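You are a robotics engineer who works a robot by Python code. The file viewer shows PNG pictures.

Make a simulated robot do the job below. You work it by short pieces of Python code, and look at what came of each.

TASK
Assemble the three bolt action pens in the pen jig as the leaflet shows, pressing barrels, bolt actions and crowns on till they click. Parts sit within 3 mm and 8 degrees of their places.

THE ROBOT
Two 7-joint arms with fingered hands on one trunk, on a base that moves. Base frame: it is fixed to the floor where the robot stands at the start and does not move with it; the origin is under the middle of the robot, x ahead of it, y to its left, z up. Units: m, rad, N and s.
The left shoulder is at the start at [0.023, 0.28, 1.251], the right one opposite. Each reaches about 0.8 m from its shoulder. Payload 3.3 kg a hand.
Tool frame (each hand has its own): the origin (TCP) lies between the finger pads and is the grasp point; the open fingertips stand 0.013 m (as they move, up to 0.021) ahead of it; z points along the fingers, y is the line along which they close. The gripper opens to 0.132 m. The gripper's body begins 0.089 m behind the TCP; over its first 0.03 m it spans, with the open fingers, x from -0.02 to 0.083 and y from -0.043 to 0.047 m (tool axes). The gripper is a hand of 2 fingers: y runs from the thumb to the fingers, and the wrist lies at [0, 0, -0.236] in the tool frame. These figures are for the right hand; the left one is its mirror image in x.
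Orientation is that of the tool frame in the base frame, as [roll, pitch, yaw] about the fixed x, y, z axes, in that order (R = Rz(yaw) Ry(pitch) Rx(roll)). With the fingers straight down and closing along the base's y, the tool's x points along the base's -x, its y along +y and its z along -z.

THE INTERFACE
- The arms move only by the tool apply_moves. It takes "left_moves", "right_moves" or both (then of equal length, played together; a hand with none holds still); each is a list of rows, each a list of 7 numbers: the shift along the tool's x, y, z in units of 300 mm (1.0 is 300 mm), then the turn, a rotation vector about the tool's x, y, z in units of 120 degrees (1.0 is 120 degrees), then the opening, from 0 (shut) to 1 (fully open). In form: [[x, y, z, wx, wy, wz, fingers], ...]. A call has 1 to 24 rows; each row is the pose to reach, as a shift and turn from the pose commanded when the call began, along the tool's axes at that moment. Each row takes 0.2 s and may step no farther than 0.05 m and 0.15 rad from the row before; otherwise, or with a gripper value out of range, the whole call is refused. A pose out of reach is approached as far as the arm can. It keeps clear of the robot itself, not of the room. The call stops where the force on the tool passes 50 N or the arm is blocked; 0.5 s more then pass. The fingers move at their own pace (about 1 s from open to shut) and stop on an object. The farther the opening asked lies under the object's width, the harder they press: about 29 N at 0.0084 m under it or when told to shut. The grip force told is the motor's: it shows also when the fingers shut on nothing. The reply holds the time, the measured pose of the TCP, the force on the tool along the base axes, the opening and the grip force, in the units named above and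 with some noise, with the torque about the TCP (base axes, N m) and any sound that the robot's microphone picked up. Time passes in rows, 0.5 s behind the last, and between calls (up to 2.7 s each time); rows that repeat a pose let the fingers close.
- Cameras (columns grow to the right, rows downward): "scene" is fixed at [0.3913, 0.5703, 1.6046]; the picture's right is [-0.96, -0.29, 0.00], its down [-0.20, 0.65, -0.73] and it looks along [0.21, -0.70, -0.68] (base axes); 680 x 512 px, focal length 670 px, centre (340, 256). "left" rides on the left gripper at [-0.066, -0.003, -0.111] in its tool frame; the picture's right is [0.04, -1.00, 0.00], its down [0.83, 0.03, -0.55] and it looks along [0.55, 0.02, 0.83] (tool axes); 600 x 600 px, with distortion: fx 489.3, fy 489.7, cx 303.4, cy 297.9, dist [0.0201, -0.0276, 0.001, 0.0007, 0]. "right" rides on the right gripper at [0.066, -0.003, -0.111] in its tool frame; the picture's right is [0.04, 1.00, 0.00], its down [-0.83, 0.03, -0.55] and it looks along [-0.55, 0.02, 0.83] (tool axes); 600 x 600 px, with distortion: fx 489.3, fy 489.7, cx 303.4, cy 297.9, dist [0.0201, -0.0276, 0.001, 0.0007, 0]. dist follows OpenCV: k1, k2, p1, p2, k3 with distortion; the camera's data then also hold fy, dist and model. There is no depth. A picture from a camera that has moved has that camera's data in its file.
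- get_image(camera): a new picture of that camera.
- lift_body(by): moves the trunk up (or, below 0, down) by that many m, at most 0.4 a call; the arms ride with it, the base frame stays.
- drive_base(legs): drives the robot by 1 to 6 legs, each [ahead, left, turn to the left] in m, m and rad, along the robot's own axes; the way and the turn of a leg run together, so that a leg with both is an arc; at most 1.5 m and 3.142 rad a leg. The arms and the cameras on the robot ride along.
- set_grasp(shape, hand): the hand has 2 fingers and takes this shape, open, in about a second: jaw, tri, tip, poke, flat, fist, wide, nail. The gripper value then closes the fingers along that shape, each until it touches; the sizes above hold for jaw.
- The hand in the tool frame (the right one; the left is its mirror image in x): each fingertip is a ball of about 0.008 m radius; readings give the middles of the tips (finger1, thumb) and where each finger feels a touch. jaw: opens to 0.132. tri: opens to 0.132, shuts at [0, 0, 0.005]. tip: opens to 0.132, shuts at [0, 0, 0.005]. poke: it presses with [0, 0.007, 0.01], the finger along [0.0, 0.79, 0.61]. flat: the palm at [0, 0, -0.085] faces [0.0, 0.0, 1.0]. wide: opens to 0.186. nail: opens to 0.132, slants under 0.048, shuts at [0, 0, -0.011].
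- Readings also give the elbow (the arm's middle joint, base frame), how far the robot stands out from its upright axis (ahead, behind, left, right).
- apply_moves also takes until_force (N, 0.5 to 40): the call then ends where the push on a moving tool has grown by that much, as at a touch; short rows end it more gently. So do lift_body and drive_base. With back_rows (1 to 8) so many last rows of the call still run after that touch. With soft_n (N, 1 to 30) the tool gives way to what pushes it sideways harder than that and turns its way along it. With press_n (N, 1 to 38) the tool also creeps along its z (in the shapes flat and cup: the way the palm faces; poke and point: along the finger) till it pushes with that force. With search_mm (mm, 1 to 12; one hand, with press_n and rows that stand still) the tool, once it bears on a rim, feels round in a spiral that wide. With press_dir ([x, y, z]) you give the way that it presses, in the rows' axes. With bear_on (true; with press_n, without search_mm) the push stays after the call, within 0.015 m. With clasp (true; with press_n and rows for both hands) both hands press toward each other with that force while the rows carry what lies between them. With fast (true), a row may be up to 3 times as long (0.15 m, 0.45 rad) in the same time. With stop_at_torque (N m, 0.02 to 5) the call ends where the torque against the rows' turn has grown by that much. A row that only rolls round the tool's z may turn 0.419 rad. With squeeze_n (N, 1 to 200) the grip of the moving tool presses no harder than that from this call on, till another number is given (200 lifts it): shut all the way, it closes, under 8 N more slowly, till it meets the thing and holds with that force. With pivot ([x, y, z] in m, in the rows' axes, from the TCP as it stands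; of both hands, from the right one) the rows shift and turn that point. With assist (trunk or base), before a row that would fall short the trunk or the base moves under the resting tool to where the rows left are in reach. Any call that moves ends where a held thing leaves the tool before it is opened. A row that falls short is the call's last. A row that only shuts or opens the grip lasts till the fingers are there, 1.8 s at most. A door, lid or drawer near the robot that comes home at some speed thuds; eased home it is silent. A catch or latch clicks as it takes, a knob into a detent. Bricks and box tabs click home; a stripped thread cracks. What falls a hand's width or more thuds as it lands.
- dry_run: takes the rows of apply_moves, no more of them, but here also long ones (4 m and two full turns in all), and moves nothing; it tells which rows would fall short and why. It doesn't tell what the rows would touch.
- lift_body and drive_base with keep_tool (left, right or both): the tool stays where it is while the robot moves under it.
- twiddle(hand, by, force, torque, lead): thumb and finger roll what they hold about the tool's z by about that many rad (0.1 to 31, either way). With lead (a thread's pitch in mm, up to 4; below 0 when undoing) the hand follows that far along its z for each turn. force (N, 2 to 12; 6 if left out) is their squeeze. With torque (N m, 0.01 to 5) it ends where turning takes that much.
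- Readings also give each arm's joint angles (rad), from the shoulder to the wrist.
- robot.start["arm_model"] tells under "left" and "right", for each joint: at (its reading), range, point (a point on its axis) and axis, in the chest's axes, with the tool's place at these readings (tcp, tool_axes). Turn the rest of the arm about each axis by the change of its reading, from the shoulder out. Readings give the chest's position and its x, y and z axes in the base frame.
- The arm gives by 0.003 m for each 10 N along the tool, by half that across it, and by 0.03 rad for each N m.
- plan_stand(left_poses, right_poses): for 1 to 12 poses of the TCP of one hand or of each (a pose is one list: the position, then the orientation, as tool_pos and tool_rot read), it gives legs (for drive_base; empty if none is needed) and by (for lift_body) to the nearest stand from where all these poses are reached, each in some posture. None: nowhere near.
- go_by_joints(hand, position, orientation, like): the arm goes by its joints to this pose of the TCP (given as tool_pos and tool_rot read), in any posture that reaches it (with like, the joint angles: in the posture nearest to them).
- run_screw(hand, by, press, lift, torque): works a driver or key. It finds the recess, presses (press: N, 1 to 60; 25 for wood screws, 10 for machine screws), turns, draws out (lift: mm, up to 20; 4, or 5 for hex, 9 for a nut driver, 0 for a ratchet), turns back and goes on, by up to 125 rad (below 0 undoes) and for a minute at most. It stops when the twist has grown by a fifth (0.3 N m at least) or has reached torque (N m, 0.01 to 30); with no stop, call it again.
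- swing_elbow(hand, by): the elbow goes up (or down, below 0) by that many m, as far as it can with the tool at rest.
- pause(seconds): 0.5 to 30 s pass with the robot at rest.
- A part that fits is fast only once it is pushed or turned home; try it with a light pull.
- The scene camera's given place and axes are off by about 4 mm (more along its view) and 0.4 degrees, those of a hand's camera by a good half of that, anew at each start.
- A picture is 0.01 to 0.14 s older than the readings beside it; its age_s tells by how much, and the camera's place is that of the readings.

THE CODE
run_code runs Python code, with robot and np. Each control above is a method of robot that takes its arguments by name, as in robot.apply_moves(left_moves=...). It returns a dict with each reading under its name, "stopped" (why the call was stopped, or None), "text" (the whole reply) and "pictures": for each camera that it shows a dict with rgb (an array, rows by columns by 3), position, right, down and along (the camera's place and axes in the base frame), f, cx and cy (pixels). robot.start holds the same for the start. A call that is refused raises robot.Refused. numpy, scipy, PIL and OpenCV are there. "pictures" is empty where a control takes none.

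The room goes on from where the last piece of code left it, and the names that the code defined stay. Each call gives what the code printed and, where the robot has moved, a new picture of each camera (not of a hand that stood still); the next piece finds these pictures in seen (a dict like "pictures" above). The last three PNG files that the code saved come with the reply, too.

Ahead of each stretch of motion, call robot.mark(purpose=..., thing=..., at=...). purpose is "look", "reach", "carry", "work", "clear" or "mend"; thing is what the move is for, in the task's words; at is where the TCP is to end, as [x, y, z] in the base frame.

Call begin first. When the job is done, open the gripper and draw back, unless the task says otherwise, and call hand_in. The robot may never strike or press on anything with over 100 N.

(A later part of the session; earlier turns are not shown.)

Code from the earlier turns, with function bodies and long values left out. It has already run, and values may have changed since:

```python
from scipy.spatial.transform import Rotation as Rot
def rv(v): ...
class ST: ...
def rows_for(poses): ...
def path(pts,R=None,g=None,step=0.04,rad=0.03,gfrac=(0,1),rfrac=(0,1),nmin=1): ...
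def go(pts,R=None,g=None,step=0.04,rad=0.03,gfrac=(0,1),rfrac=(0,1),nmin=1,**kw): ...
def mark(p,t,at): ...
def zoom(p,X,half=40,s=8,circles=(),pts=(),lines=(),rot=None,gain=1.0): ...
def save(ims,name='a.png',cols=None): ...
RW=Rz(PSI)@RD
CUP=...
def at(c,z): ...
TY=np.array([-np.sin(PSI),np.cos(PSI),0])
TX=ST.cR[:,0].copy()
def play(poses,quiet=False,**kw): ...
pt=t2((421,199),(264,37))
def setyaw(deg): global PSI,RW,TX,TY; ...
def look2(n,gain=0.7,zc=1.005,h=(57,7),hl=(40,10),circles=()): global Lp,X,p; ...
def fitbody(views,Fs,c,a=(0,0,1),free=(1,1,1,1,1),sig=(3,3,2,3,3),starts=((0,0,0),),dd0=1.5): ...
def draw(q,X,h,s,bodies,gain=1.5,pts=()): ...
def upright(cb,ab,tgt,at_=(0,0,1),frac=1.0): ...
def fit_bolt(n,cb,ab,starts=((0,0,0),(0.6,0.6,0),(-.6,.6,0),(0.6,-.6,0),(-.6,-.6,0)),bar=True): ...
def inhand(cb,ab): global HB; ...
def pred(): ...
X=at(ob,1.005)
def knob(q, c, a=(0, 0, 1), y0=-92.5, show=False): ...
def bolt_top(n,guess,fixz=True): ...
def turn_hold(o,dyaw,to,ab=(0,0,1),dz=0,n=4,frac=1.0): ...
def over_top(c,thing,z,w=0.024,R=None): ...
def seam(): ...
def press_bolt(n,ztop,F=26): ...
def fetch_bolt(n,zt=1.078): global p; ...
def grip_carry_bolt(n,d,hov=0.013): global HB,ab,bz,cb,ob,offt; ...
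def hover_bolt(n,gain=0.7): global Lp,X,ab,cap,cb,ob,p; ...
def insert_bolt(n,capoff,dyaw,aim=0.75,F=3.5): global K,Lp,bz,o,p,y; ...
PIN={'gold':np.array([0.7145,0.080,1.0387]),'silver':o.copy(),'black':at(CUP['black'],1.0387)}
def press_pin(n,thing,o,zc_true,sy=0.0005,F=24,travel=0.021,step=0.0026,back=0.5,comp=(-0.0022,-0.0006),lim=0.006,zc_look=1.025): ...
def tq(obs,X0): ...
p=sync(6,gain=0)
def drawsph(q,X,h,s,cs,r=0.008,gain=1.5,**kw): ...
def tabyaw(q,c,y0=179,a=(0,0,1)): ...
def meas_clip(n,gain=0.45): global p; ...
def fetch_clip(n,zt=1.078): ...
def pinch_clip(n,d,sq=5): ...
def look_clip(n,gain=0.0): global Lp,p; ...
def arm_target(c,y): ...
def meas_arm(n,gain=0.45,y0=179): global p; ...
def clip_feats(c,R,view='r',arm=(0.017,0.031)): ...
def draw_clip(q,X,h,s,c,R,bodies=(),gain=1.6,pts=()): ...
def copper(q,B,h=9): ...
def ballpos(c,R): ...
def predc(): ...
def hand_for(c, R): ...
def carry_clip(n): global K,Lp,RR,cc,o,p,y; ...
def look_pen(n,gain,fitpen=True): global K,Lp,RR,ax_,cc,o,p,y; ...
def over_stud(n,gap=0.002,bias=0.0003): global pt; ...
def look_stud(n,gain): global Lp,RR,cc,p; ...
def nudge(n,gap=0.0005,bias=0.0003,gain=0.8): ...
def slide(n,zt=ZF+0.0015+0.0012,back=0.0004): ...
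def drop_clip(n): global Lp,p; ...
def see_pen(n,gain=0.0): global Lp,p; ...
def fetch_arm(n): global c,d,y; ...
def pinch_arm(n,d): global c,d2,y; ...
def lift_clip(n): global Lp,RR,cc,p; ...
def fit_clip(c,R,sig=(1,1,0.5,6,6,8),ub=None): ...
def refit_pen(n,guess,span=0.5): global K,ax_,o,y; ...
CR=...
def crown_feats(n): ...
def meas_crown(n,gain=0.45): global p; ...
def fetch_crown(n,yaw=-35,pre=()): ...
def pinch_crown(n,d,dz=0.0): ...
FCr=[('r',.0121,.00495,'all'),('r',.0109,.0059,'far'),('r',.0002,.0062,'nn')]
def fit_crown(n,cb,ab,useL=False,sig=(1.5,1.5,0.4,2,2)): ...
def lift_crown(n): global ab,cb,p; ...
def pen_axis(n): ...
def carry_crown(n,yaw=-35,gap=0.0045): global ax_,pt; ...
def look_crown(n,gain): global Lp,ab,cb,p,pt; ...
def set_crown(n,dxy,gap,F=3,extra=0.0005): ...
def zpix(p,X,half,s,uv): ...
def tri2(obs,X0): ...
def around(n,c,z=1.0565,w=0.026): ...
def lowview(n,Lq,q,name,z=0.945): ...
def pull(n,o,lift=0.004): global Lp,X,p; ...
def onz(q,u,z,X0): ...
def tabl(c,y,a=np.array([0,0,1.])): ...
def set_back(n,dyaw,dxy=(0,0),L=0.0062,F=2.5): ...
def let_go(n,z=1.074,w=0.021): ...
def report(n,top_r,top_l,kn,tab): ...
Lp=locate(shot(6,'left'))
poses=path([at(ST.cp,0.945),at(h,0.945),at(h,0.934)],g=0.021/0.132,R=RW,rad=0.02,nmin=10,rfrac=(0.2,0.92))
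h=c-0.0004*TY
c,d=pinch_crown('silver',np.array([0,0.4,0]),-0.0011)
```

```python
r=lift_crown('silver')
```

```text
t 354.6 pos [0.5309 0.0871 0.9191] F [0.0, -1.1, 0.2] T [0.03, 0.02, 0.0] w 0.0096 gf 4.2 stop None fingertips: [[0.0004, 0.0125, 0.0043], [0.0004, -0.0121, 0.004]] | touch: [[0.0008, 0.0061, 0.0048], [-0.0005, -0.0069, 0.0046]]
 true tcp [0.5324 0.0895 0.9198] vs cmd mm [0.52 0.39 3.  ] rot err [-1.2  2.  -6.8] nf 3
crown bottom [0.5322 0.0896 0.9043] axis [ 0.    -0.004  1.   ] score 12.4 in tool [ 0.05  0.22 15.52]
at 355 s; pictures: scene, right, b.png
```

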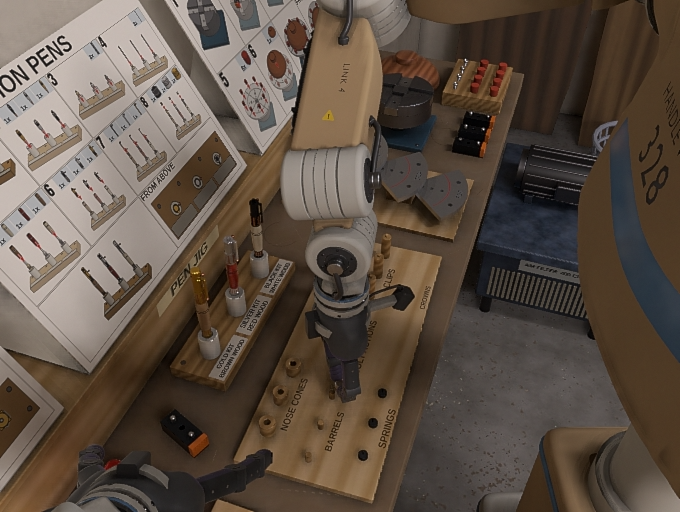

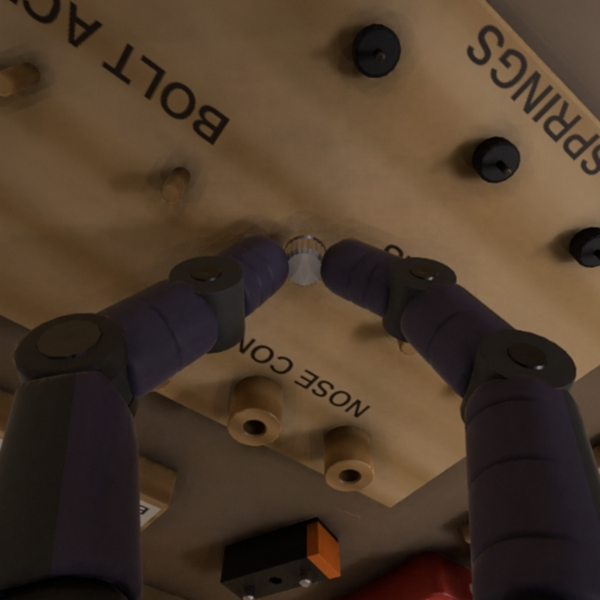

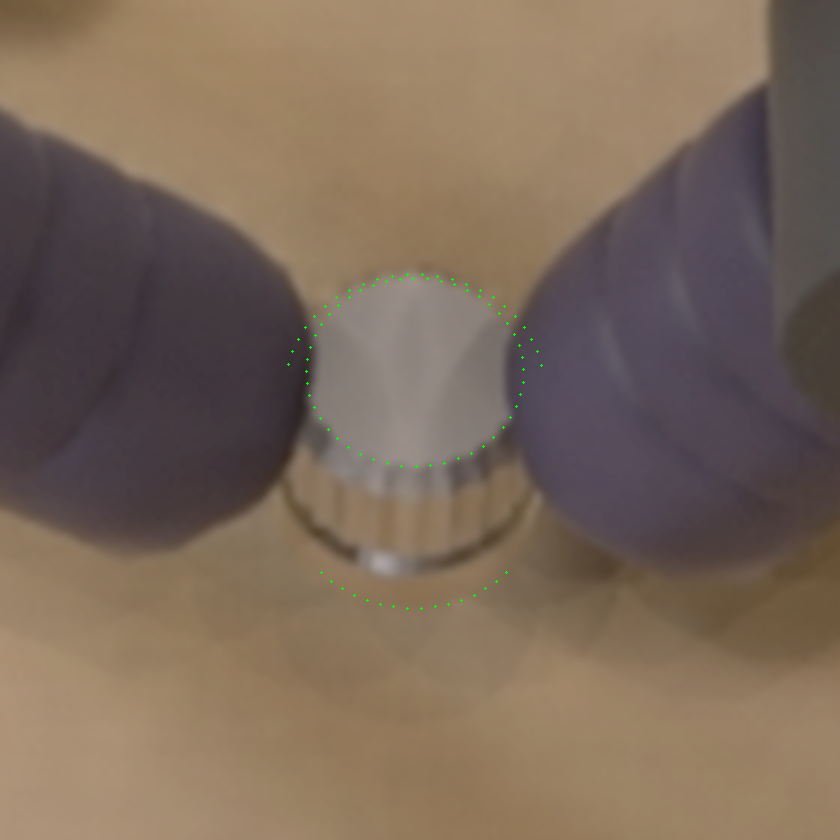

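```python
carry_crown('silver',yaw=-35,gap=0.006)
```

```text
t 359.0 pos [0.7053 0.0038 1.0659] F [0.5, -0.4, -0.2] T [0.06, 0.02, 0.03] w 0.0096 gf 4.5 stop None fingertips: [[0.0004, 0.0125, 0.0043], [0.0004, -0.0121, 0.004]] | touch: [[-0.0003, 0.0057, 0.0049], [-0.0003, -0.0082, 0.0057]]
 true tcp [0.7061 0.0053 1.0662] vs cmd mm [-0.71 -1.71 -0.83] rot err [ 0.9 -0.1 -0.3] nf 13
crown bottom [0.7069 0.0046 1.0507] axis [-0.039  0.049  0.998] score 13.8 in tool [-0.21  0.23 15.47]
crown - stud mm [-0.68 -1.58  5.23] TX,TY -0.35 -1.69
at 359 s; pictures: scene, right, a.png
```

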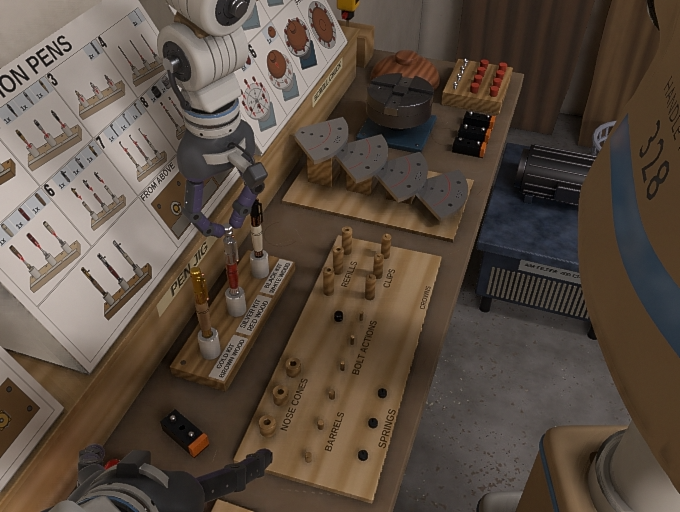

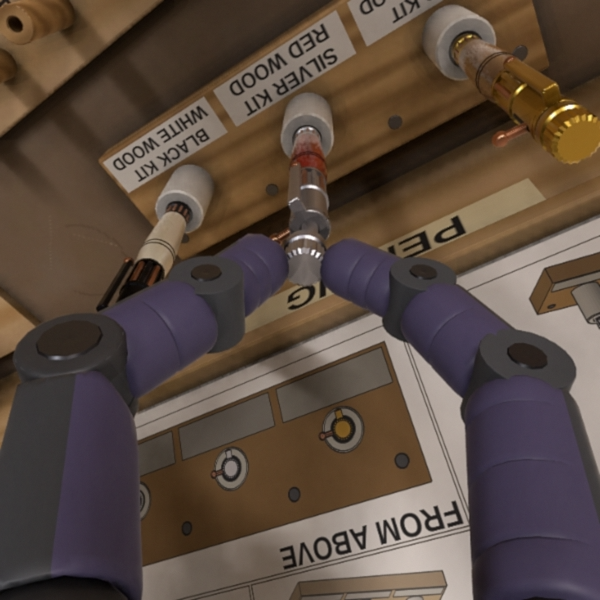

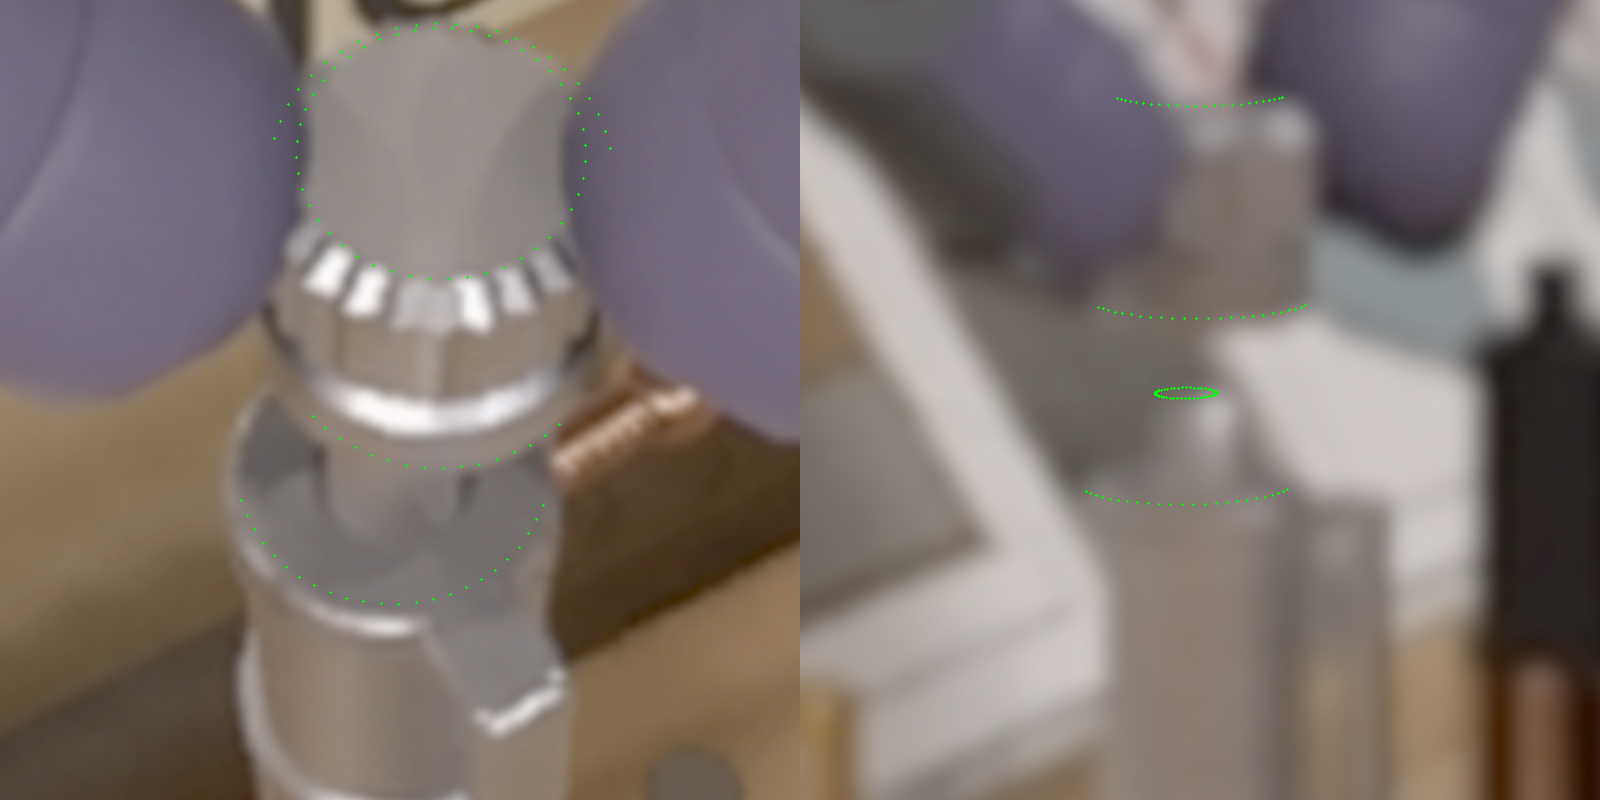

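```python
set_crown('silver',np.array([0.0004,0.0015]),0.0052)
```

```text
t 360.9 pos [0.7077 0.0051 1.0589] F [1.0, 0.8, 0.0] T [0.0, 0.0, -0.03] w 0.0099 gf 3.9 stop stopped in row 7 (right hand): the force on the tool changed by as much as was asked; the commanded pose now lies on the row's line, as far along as the tool got fingertips: [[0.0004, 0.0125, 0.0043], [0.0004, -0.0121, 0.004]] | touch: [[-0.0003, 0.0062, 0.005], [-0.0003, -0.0056, 0.0046]]
 true tcp [0.7082 0.0062 1.0598] vs cmd mm [ 1.14 -0.62  0.43] rot err [1.2 0.2 0.9] nf 13
crown bottom [0.7103 0.0052 1.0445] axis [-0.042  0.063  0.997] score 14.3 in tool [-1.42  0.68 15.4 ]
crown - stud mm [ 2.71 -1.01 -0.97] TX,TY -2.8 0.73
went down 6.323166303095595
at 361 s; pictures: scene, right, a.png
```

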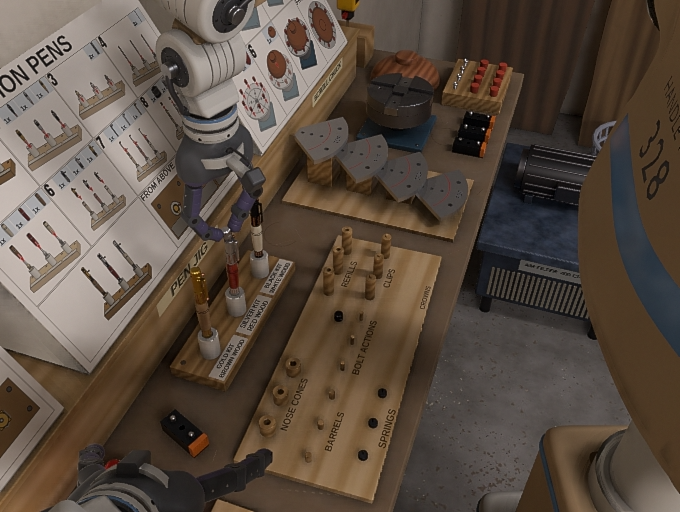

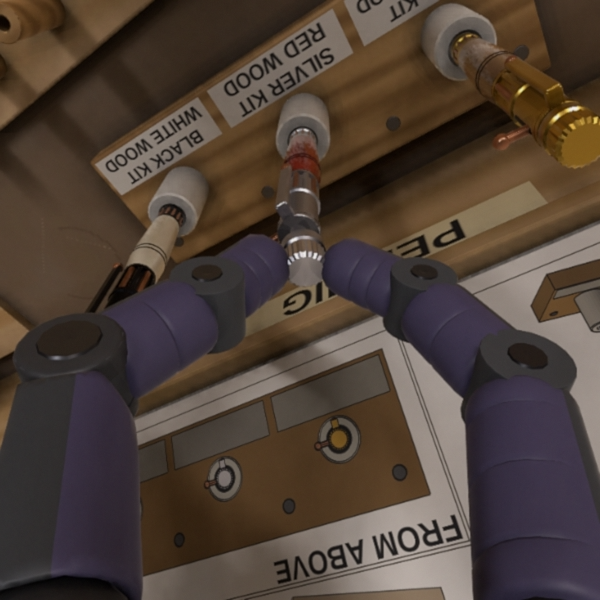

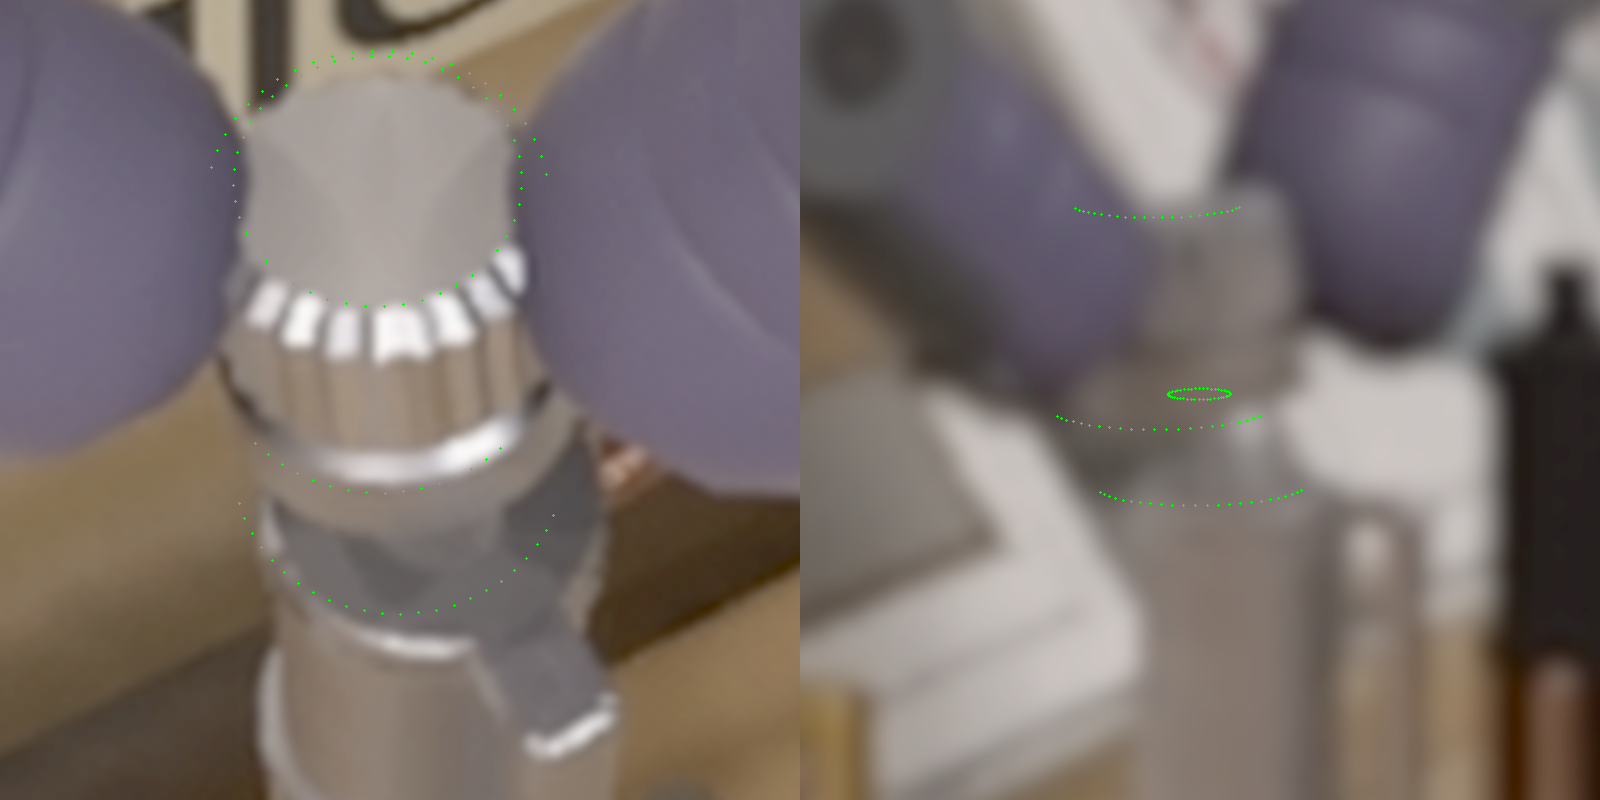

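```python
print(FCr)
a0=ax_-np.tan(np.radians(8.5))*TX; a0/=np.linalg.norm(a0)
top0=ST.tp+ST.cR@np.array([-0.0003,0.0003,0.0033])
cb,ab,sc_=fitbody([p],[FCr],top0-a0*0.0121,a0,sig=(0.7,0.7,0.4,3,2),starts=((0,0,0),(.5,.5,0),(-.5,-.5,0)))
print(cb,ab,sc_,np.degrees(np.arccos(ab@ax_)))
FP=[('r',0.0015,.00615,'near'),('r',.0069,.0018,'all')]
pin=PIN['silver']-0.0014*TY+0.0005*TX
save([draw(p,pt,50,8,[(cb,ab,FCr),(pin,ax_,FP[:1])],gain=1.2),draw(Lp,pt,25,16,[(cb,ab,[('r',0,.0063,'near'),('r',.0121,.005,'near')]),(pin,ax_,FP)],gain=1.2)])
```

```text
[('r', 0.0121, 0.00495, 'all'), ('r', 0.0109, 0.0059, 'far'), ('r', 0.0002, 0.0062, 'nn')]
[0.7084 0.0066 1.0446] [ 0.0818 -0.0161  0.9965] 14.555335429562138 7.624283752694057
at 361 s; pictures: a.png
```

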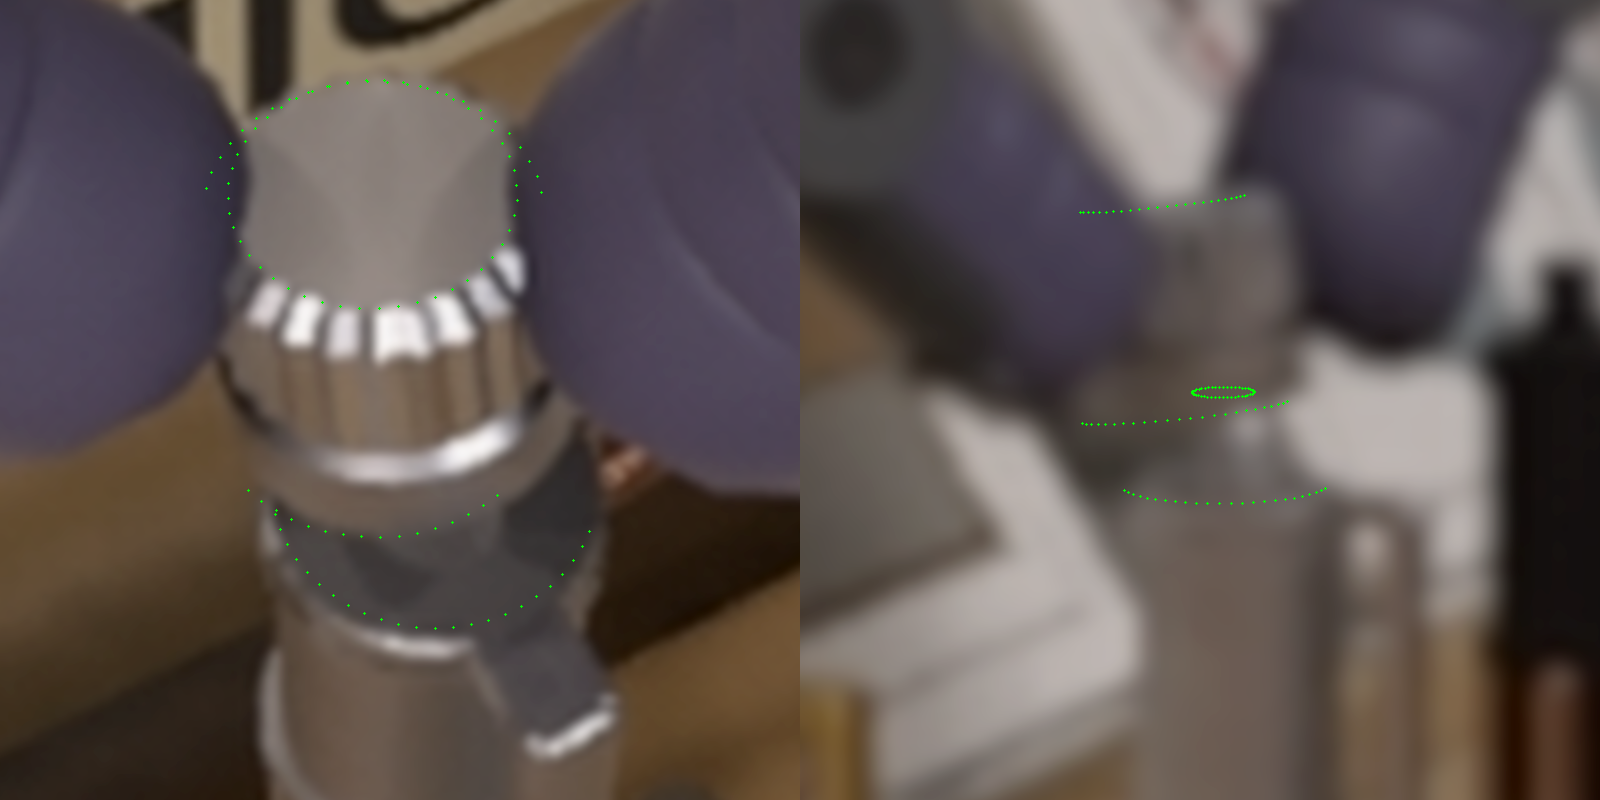

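```python
inhand(cb,ab)
PIN['silver']=pin.copy(); ax_=pen_axis('silver'); pt=PIN['silver']+ax_*0.0069
Q=rv(np.cross(ab,ax_)); wq=Rot.from_matrix(Q).as_rotvec()
mark('mend','silver crown',pt+ax_*0.017)
off=cb-ST.tp; e0=ST.cp-ST.tp; R0=ST.cR.copy(); tgt=pt+ax_*0.0016
poses=[]
for f,zz in ((0.0,0.002),(0.5,0.001),(1.0,0.0)):
    Qf=rv(wq*f); b=cb+(tgt-cb)*f+[0,0,zz]
    poses.append((b-Qf@off+e0*(1-f),Qf@R0,0))
r=play(poses)
look_crown('silver',0.6)
```

```text
t 361.9 pos [0.702  0.0048 1.0613] F [0.4, -0.5, -0.4] T [-0.02, 0.0, 0.01] w 0.0099 gf 3.6 stop None fingertips: [[0.0004, 0.0125, 0.0043], [0.0004, -0.0121, 0.004]] | touch: [[0.0007, 0.0067, 0.0053], [-0.0001, -0.0062, 0.0056]]
 true tcp [0.7032 0.0054 1.0618] vs cmd mm [-0.91 -0.36 -0.38] rot err [-0.5  0.8 -2.3] nf 14
crown bottom [0.7052 0.0047 1.0467] axis [-0.055  0.055  0.997] score 13.4 in tool [ 0.84  0.48 15.18]
crown - stud mm [-1.05 -0.63  1.23] TX,TY 0.5 -1.12
at 362 s; pictures: scene, right, a.png
```

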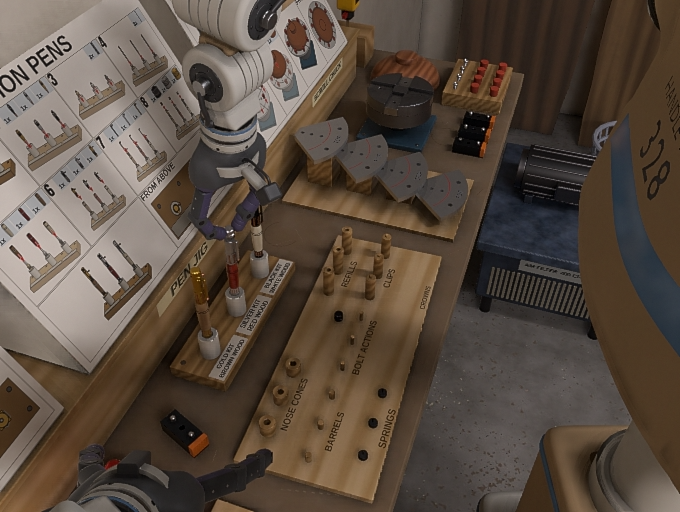

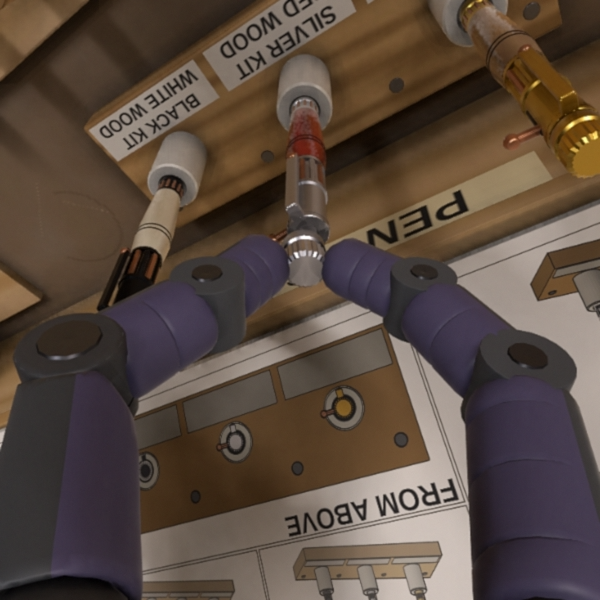

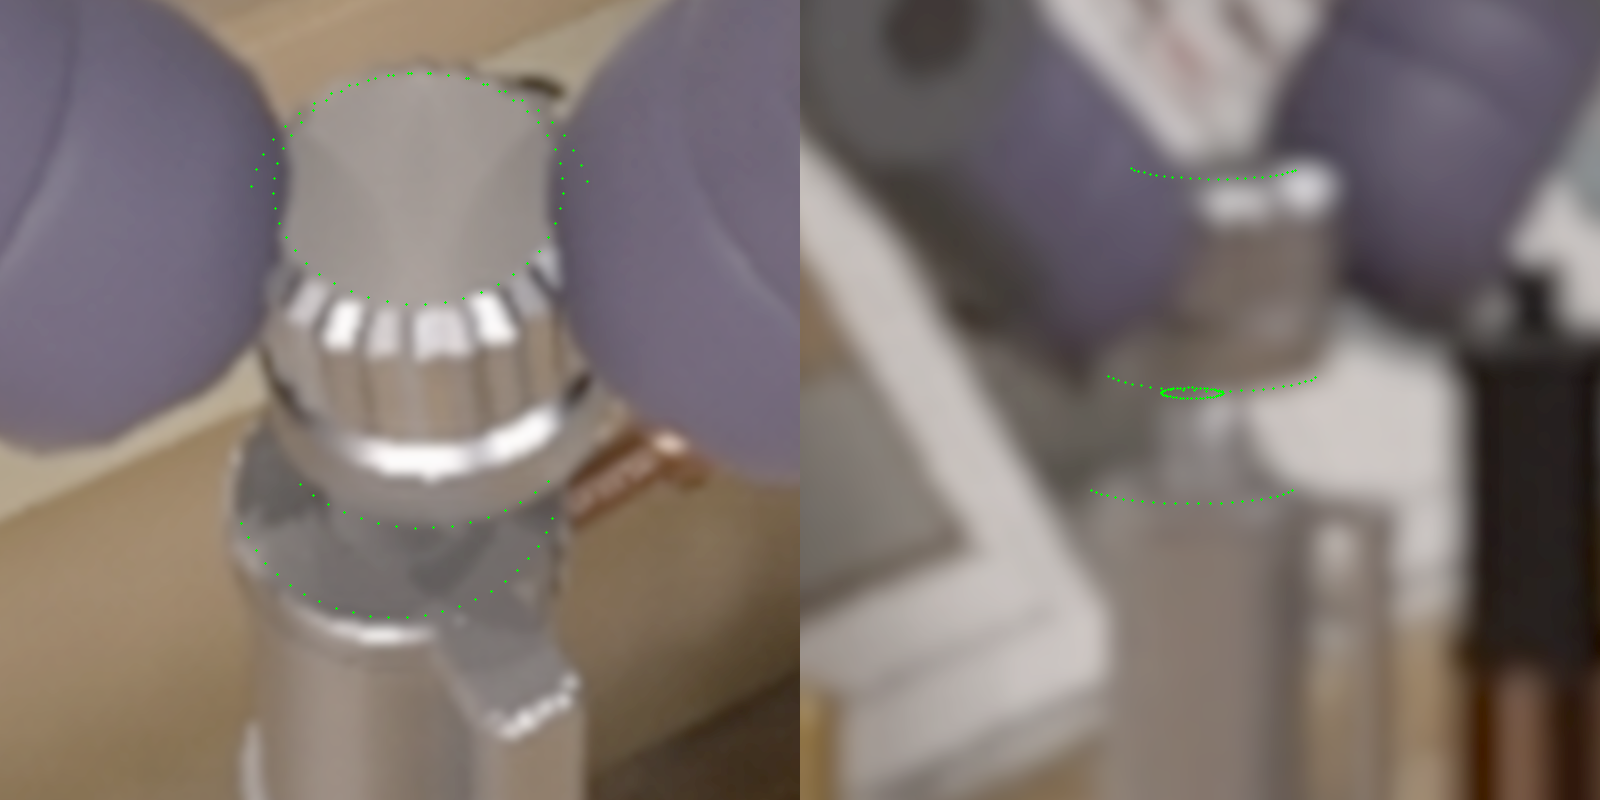

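```python
mark('carry','silver crown',ST.tp-ax_*0.005)
c0=ST.cp.copy(); dxy=np.array([0.0003,0.0005,0])
poses=[(c0+dxy-ax_*z,ST.cR,0) for z in (0.0003,0.0014,0.0025,0.0036,0.0047,0.0058)]
z0=ST.tp[2]; r=play(poses,until_force=2.5)
look_crown('silver',0.4); print('went down',(z0-ST.tp[2])*1e3)
```

```text
t 363.5 pos [0.7044 0.0057 1.0552] F [-0.4, -0.2, 2.2] T [0.0, -0.02, -0.02] w 0.0099 gf 4.0 stop None fingertips: [[0.0004, 0.0125, 0.0043], [0.0004, -0.0121, 0.004]] | touch: [[-0.0006, 0.006, 0.005], [-0.0004, -0.0055, 0.0042]]
 true tcp [0.7056 0.0062 1.0563] vs cmd mm [1.41 0.37 0.13] rot err [-1.1  2.6 -1.5] nf 13
crown bottom [0.7077 0.0053 1.0413] axis [-0.046  0.058  0.997] score 15.4 in tool [ 0.57  0.45 15.18]
crown - stud mm [ 1.46 -0.03 -4.23] TX,TY -1.21 0.81
went down 5.502701349896499
at 364 s; pictures: scene, right, a.png
```

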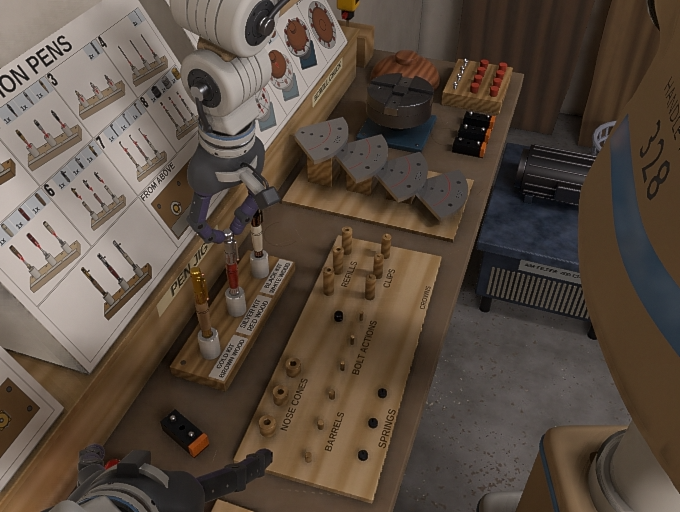

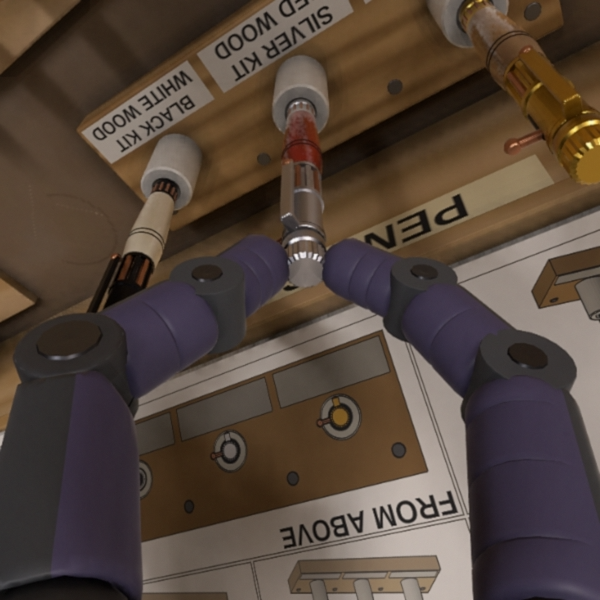

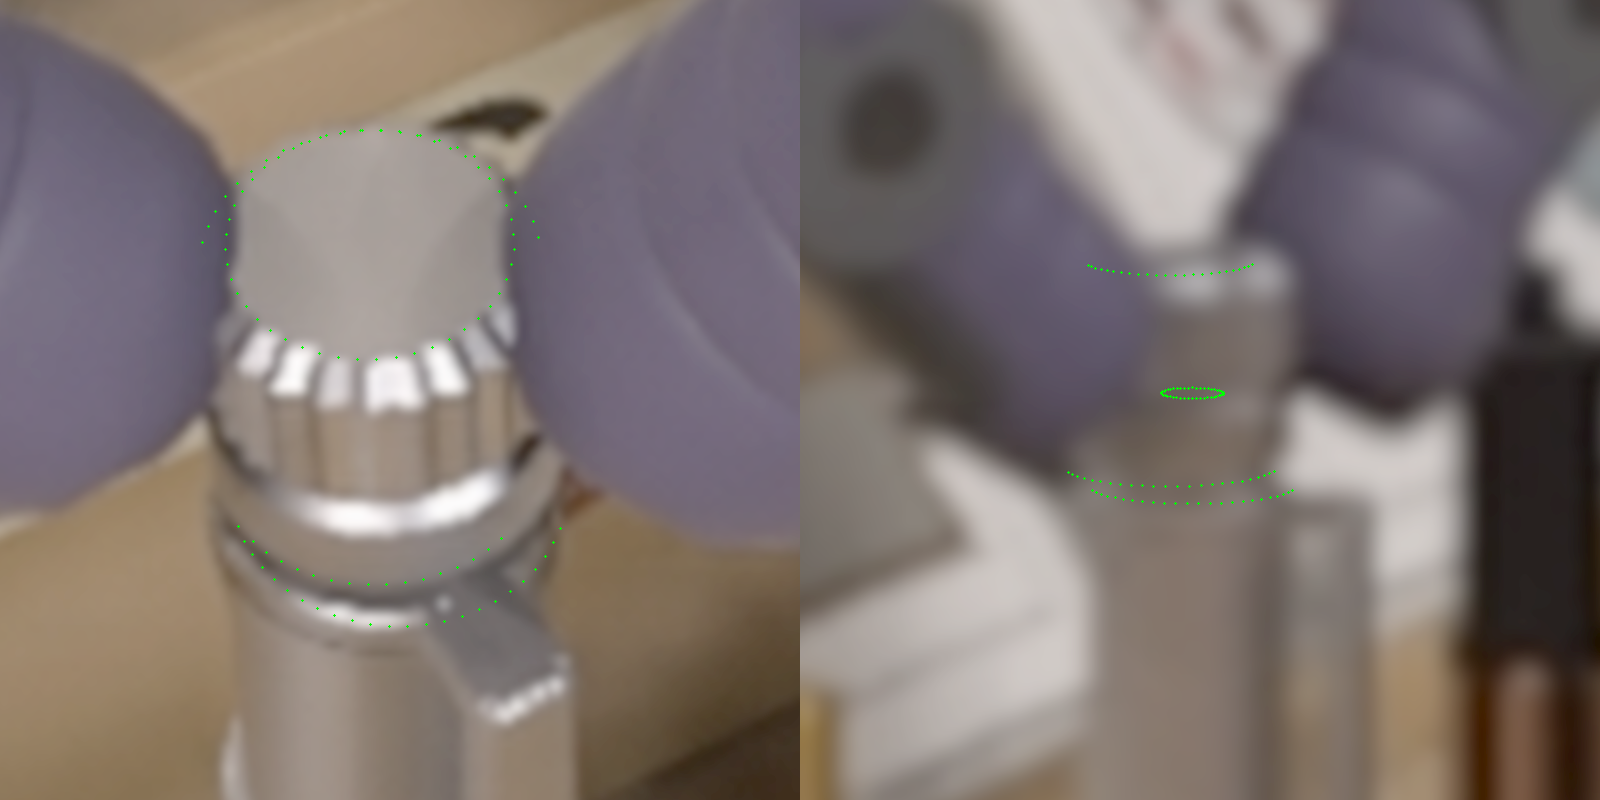

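```python
r=over_top(np.array([0.7062,0.0056,0])-0.0004*TY,'silver crown',1.073,R=RW)
look2('silver',gain=0.7,zc=1.04,h=(57,7),hl=(40,10))
```

```text
t 366.8 pos [0.706  0.0041 1.0724] F [-0.9, -0.3, 0.3] T [0.01, 0.0, -0.02] w 0.0 gf 20.3 stop None fingertips: [[0.0004, 0.0049, 0.0054], [-0.0001, -0.007, 0.0049]]
 true tcp [0.7063 0.0057 1.0733] vs cmd mm [0.34 0.47 0.29] rot err [2.5 2.1 3.3] nf 11
at 367 s; pictures: scene, right, a.png
```

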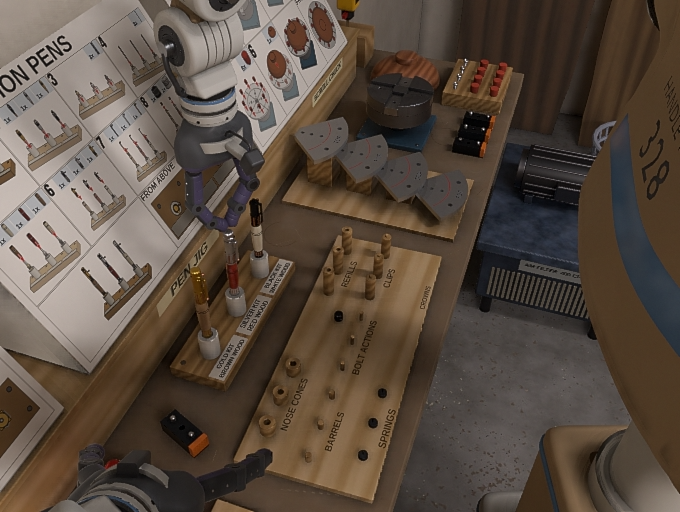

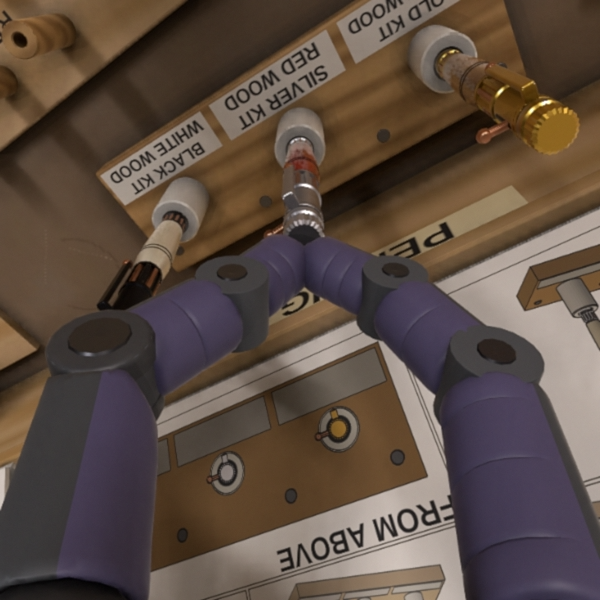

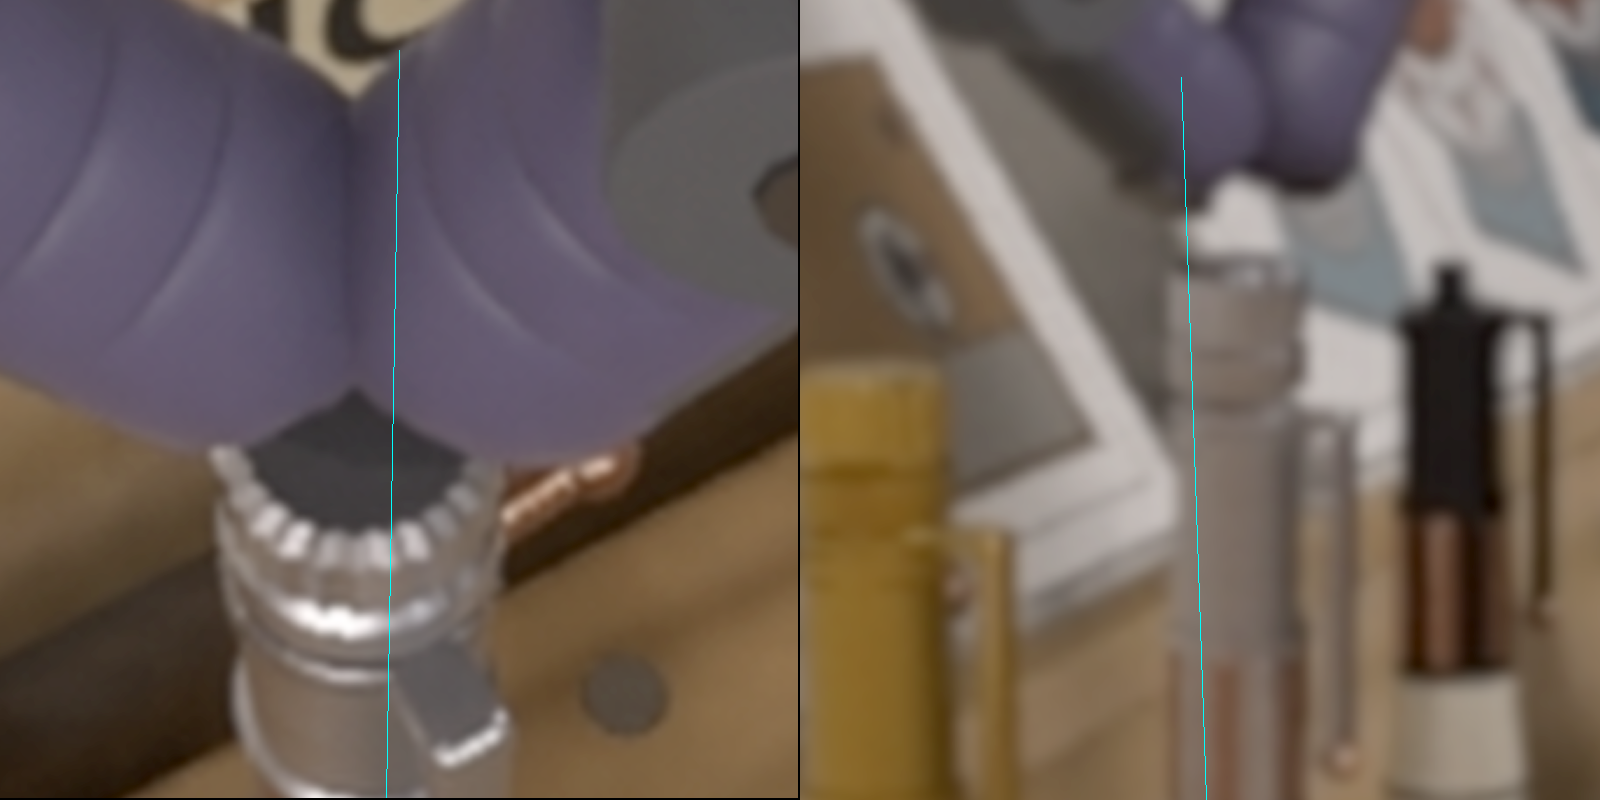

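```python
def report(n,top_r,top_l,kn,tab,extra=0.0):
    o,res=tri2([(p,zpix(p,X,57,7,top_r),1),(Lp,zpix(Lp,X,40,10,top_l),0.7)],X)
    a=o-at(CUP[n],0.918); a/=np.linalg.norm(a); print('top',o,'off',((o-CUP[n])[:2]*1e3).round(2),'res',res.round(2))
    for nm,uv,dz in (('knob',kn,0.0196+extra),('tab',tab,0.0125+extra)):
        if uv is None: continue
        c_=o-a*dz; e=onz(p,zpix(p,X,57,7,uv),c_[2],X); e=onz(p,zpix(p,X,57,7,uv),c_[2]-(e-c_)[:2]@a[:2],X); d=e-c_
        print(nm,'r',round(np.hypot(*d[:2])*1e3,2),'yaw',round(np.degrees(np.arctan2(d[1],d[0]))%360,1))
    return o
o=report('silver',(360,426),(437,262),(600,455),(471,742),0.0012)
a=o-at(CUP['silver'],0.918); a/=np.linalg.norm(a)
cr=o-a*0.0133
save([zoom(p,cr,57,7,lines=tabl(cr,177.5,a),circles=[(o,0.00495),(cr,0.00615)],gain=1.3)],'b.png')
```

```text
top [0.7058 0.0062 1.0534] off [-6.28  5.87] res [-0.02 -0.03  0.15  0.05]
knob r 13.68 yaw 269.7
tab r 10.64 yaw 174.5
at 367 s; pictures: b.png
```

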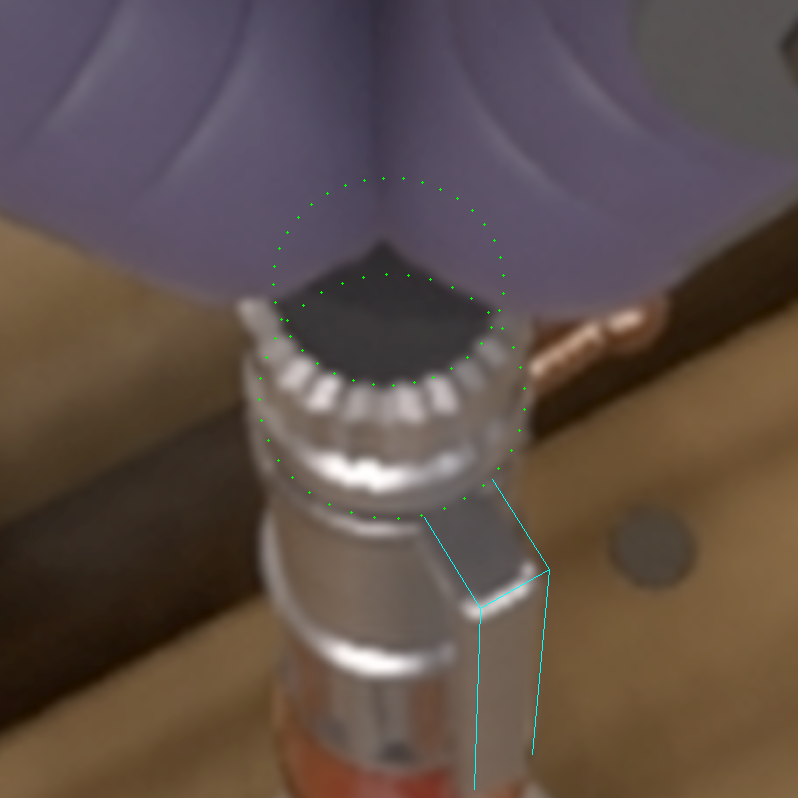

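```python
s_=onz(p,zpix(p,X,57,7,(353,250)),ST.tp[2]-0.005,X); sy=(s_-ST.tp)@TY; print('seam',sy)
r=press_pin('silver','silver crown',o,o[2]+0.0138,sy=sy,F=24,back=0.1,lim=0.008,zc_look=1.04,comp=(-0.0026,-0.0012))
print(r['stopped'],[l for l in r['text'].split('\n') if 'heard' in l or 'sound' in l])
```

```text
seam 0.00035593431778905963
top [0.7058 0.0062 1.0534] off axis [-6.28  5.87] vs seam TX,TY 0.6447306994778322 -0.286538889573956
t 368.9 pos [0.7065 0.005  1.0651] F [0.0, 0.3, 5.1] T [0.02, -0.04, -0.03] w 0.0 gf 20.1 stop stopped in row 8 (right hand): the force on the tool changed by as much as was asked; the commanded pose now lies on the row's line, as far along as the tool got fingertips: [[0.0002, 0.0043, 0.0052], [0.0004, -0.0054, 0.0039]] | heard: snap
 true tcp [0.7072 0.0058 1.0665] vs cmd mm [2.99 1.6  0.89] rot err [ 6.  -6.6  2.9] nf 12
stopped in row 8 (right hand): the force on the tool changed by as much as was asked; the commanded pose now lies on the row's line, as far along as the tool got ['heard: snap']
at 369 s; pictures: scene, right, a.png
```

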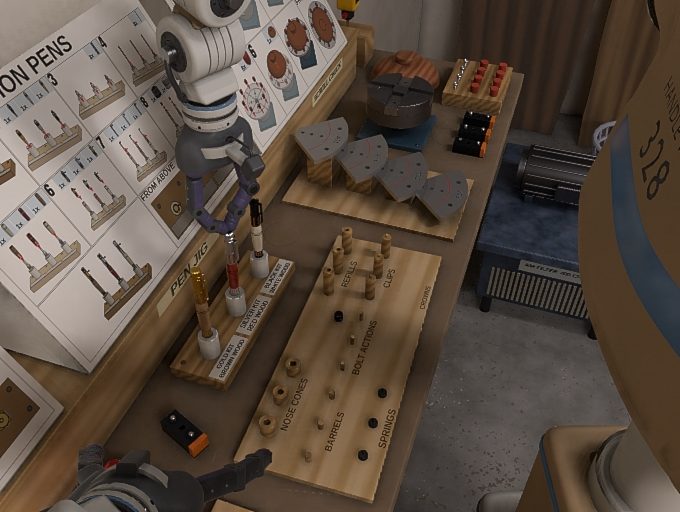

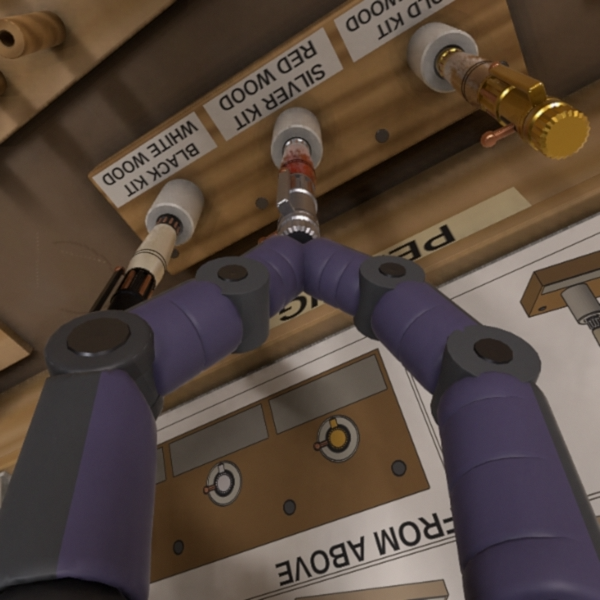

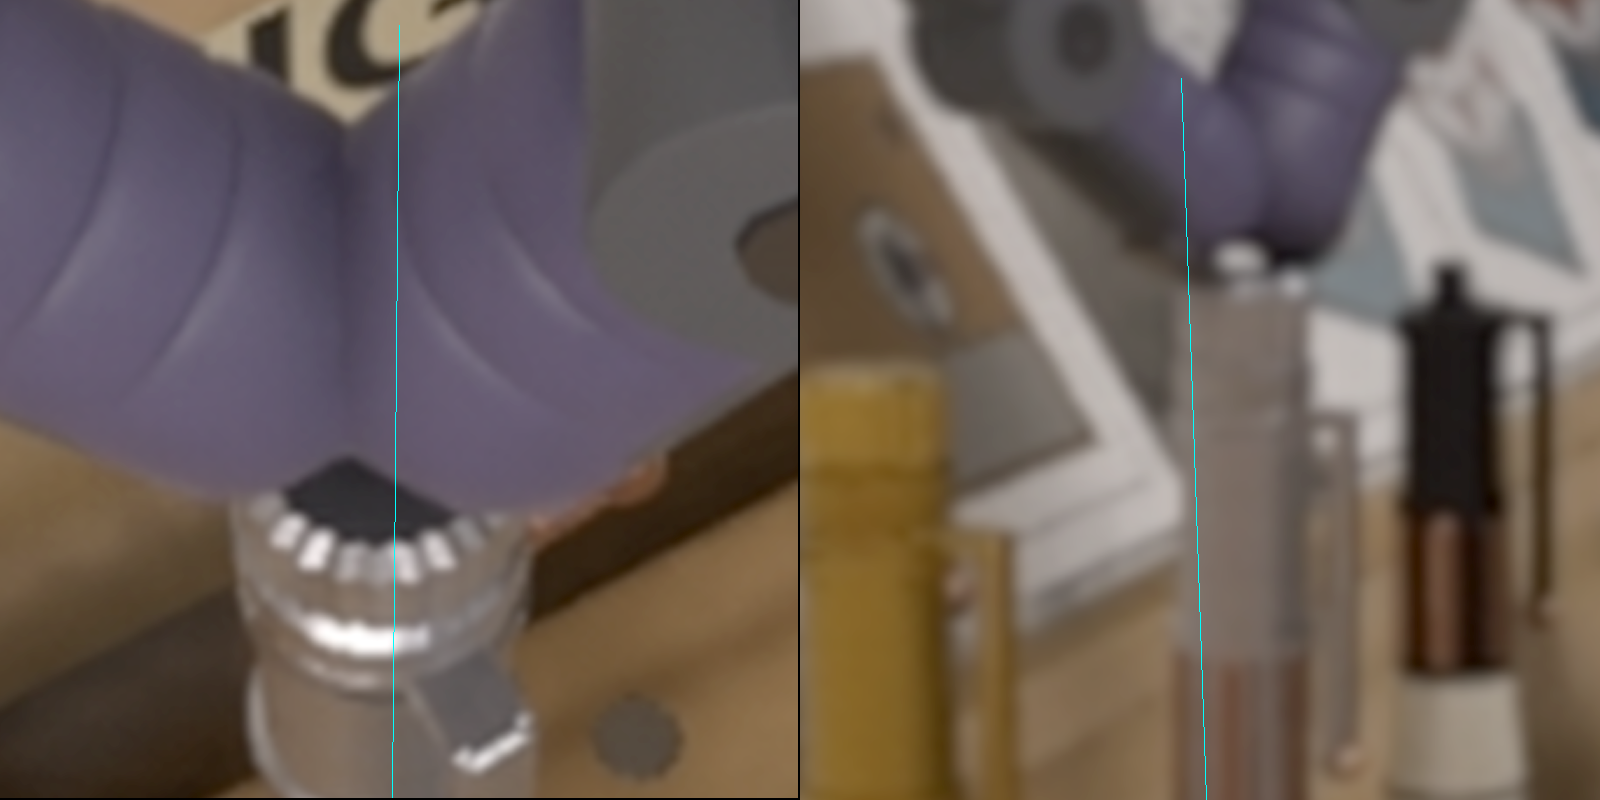

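```python
r=around('silver',np.array([0.7066,0.0056,0]),z=1.0545)
look2('silver',gain=0.7,zc=1.04,h=(57,7),hl=(40,10))
```

```text
t 370.7 pos [0.7045 0.0037 1.0538] F [0.1, 1.0, -0.4] T [0.02, -0.01, 0.0] w 0.0258 gf 0.1 stop None fingertips: [[0.0005, 0.0208, 0.0053], [0.0001, -0.0207, 0.0048]]
 true tcp [0.706  0.004  1.0549] vs cmd mm [-0.39 -1.26  0.44] rot err [3.2 3.5 2.8] nf 14
at 371 s; pictures: scene, right, a.png
```

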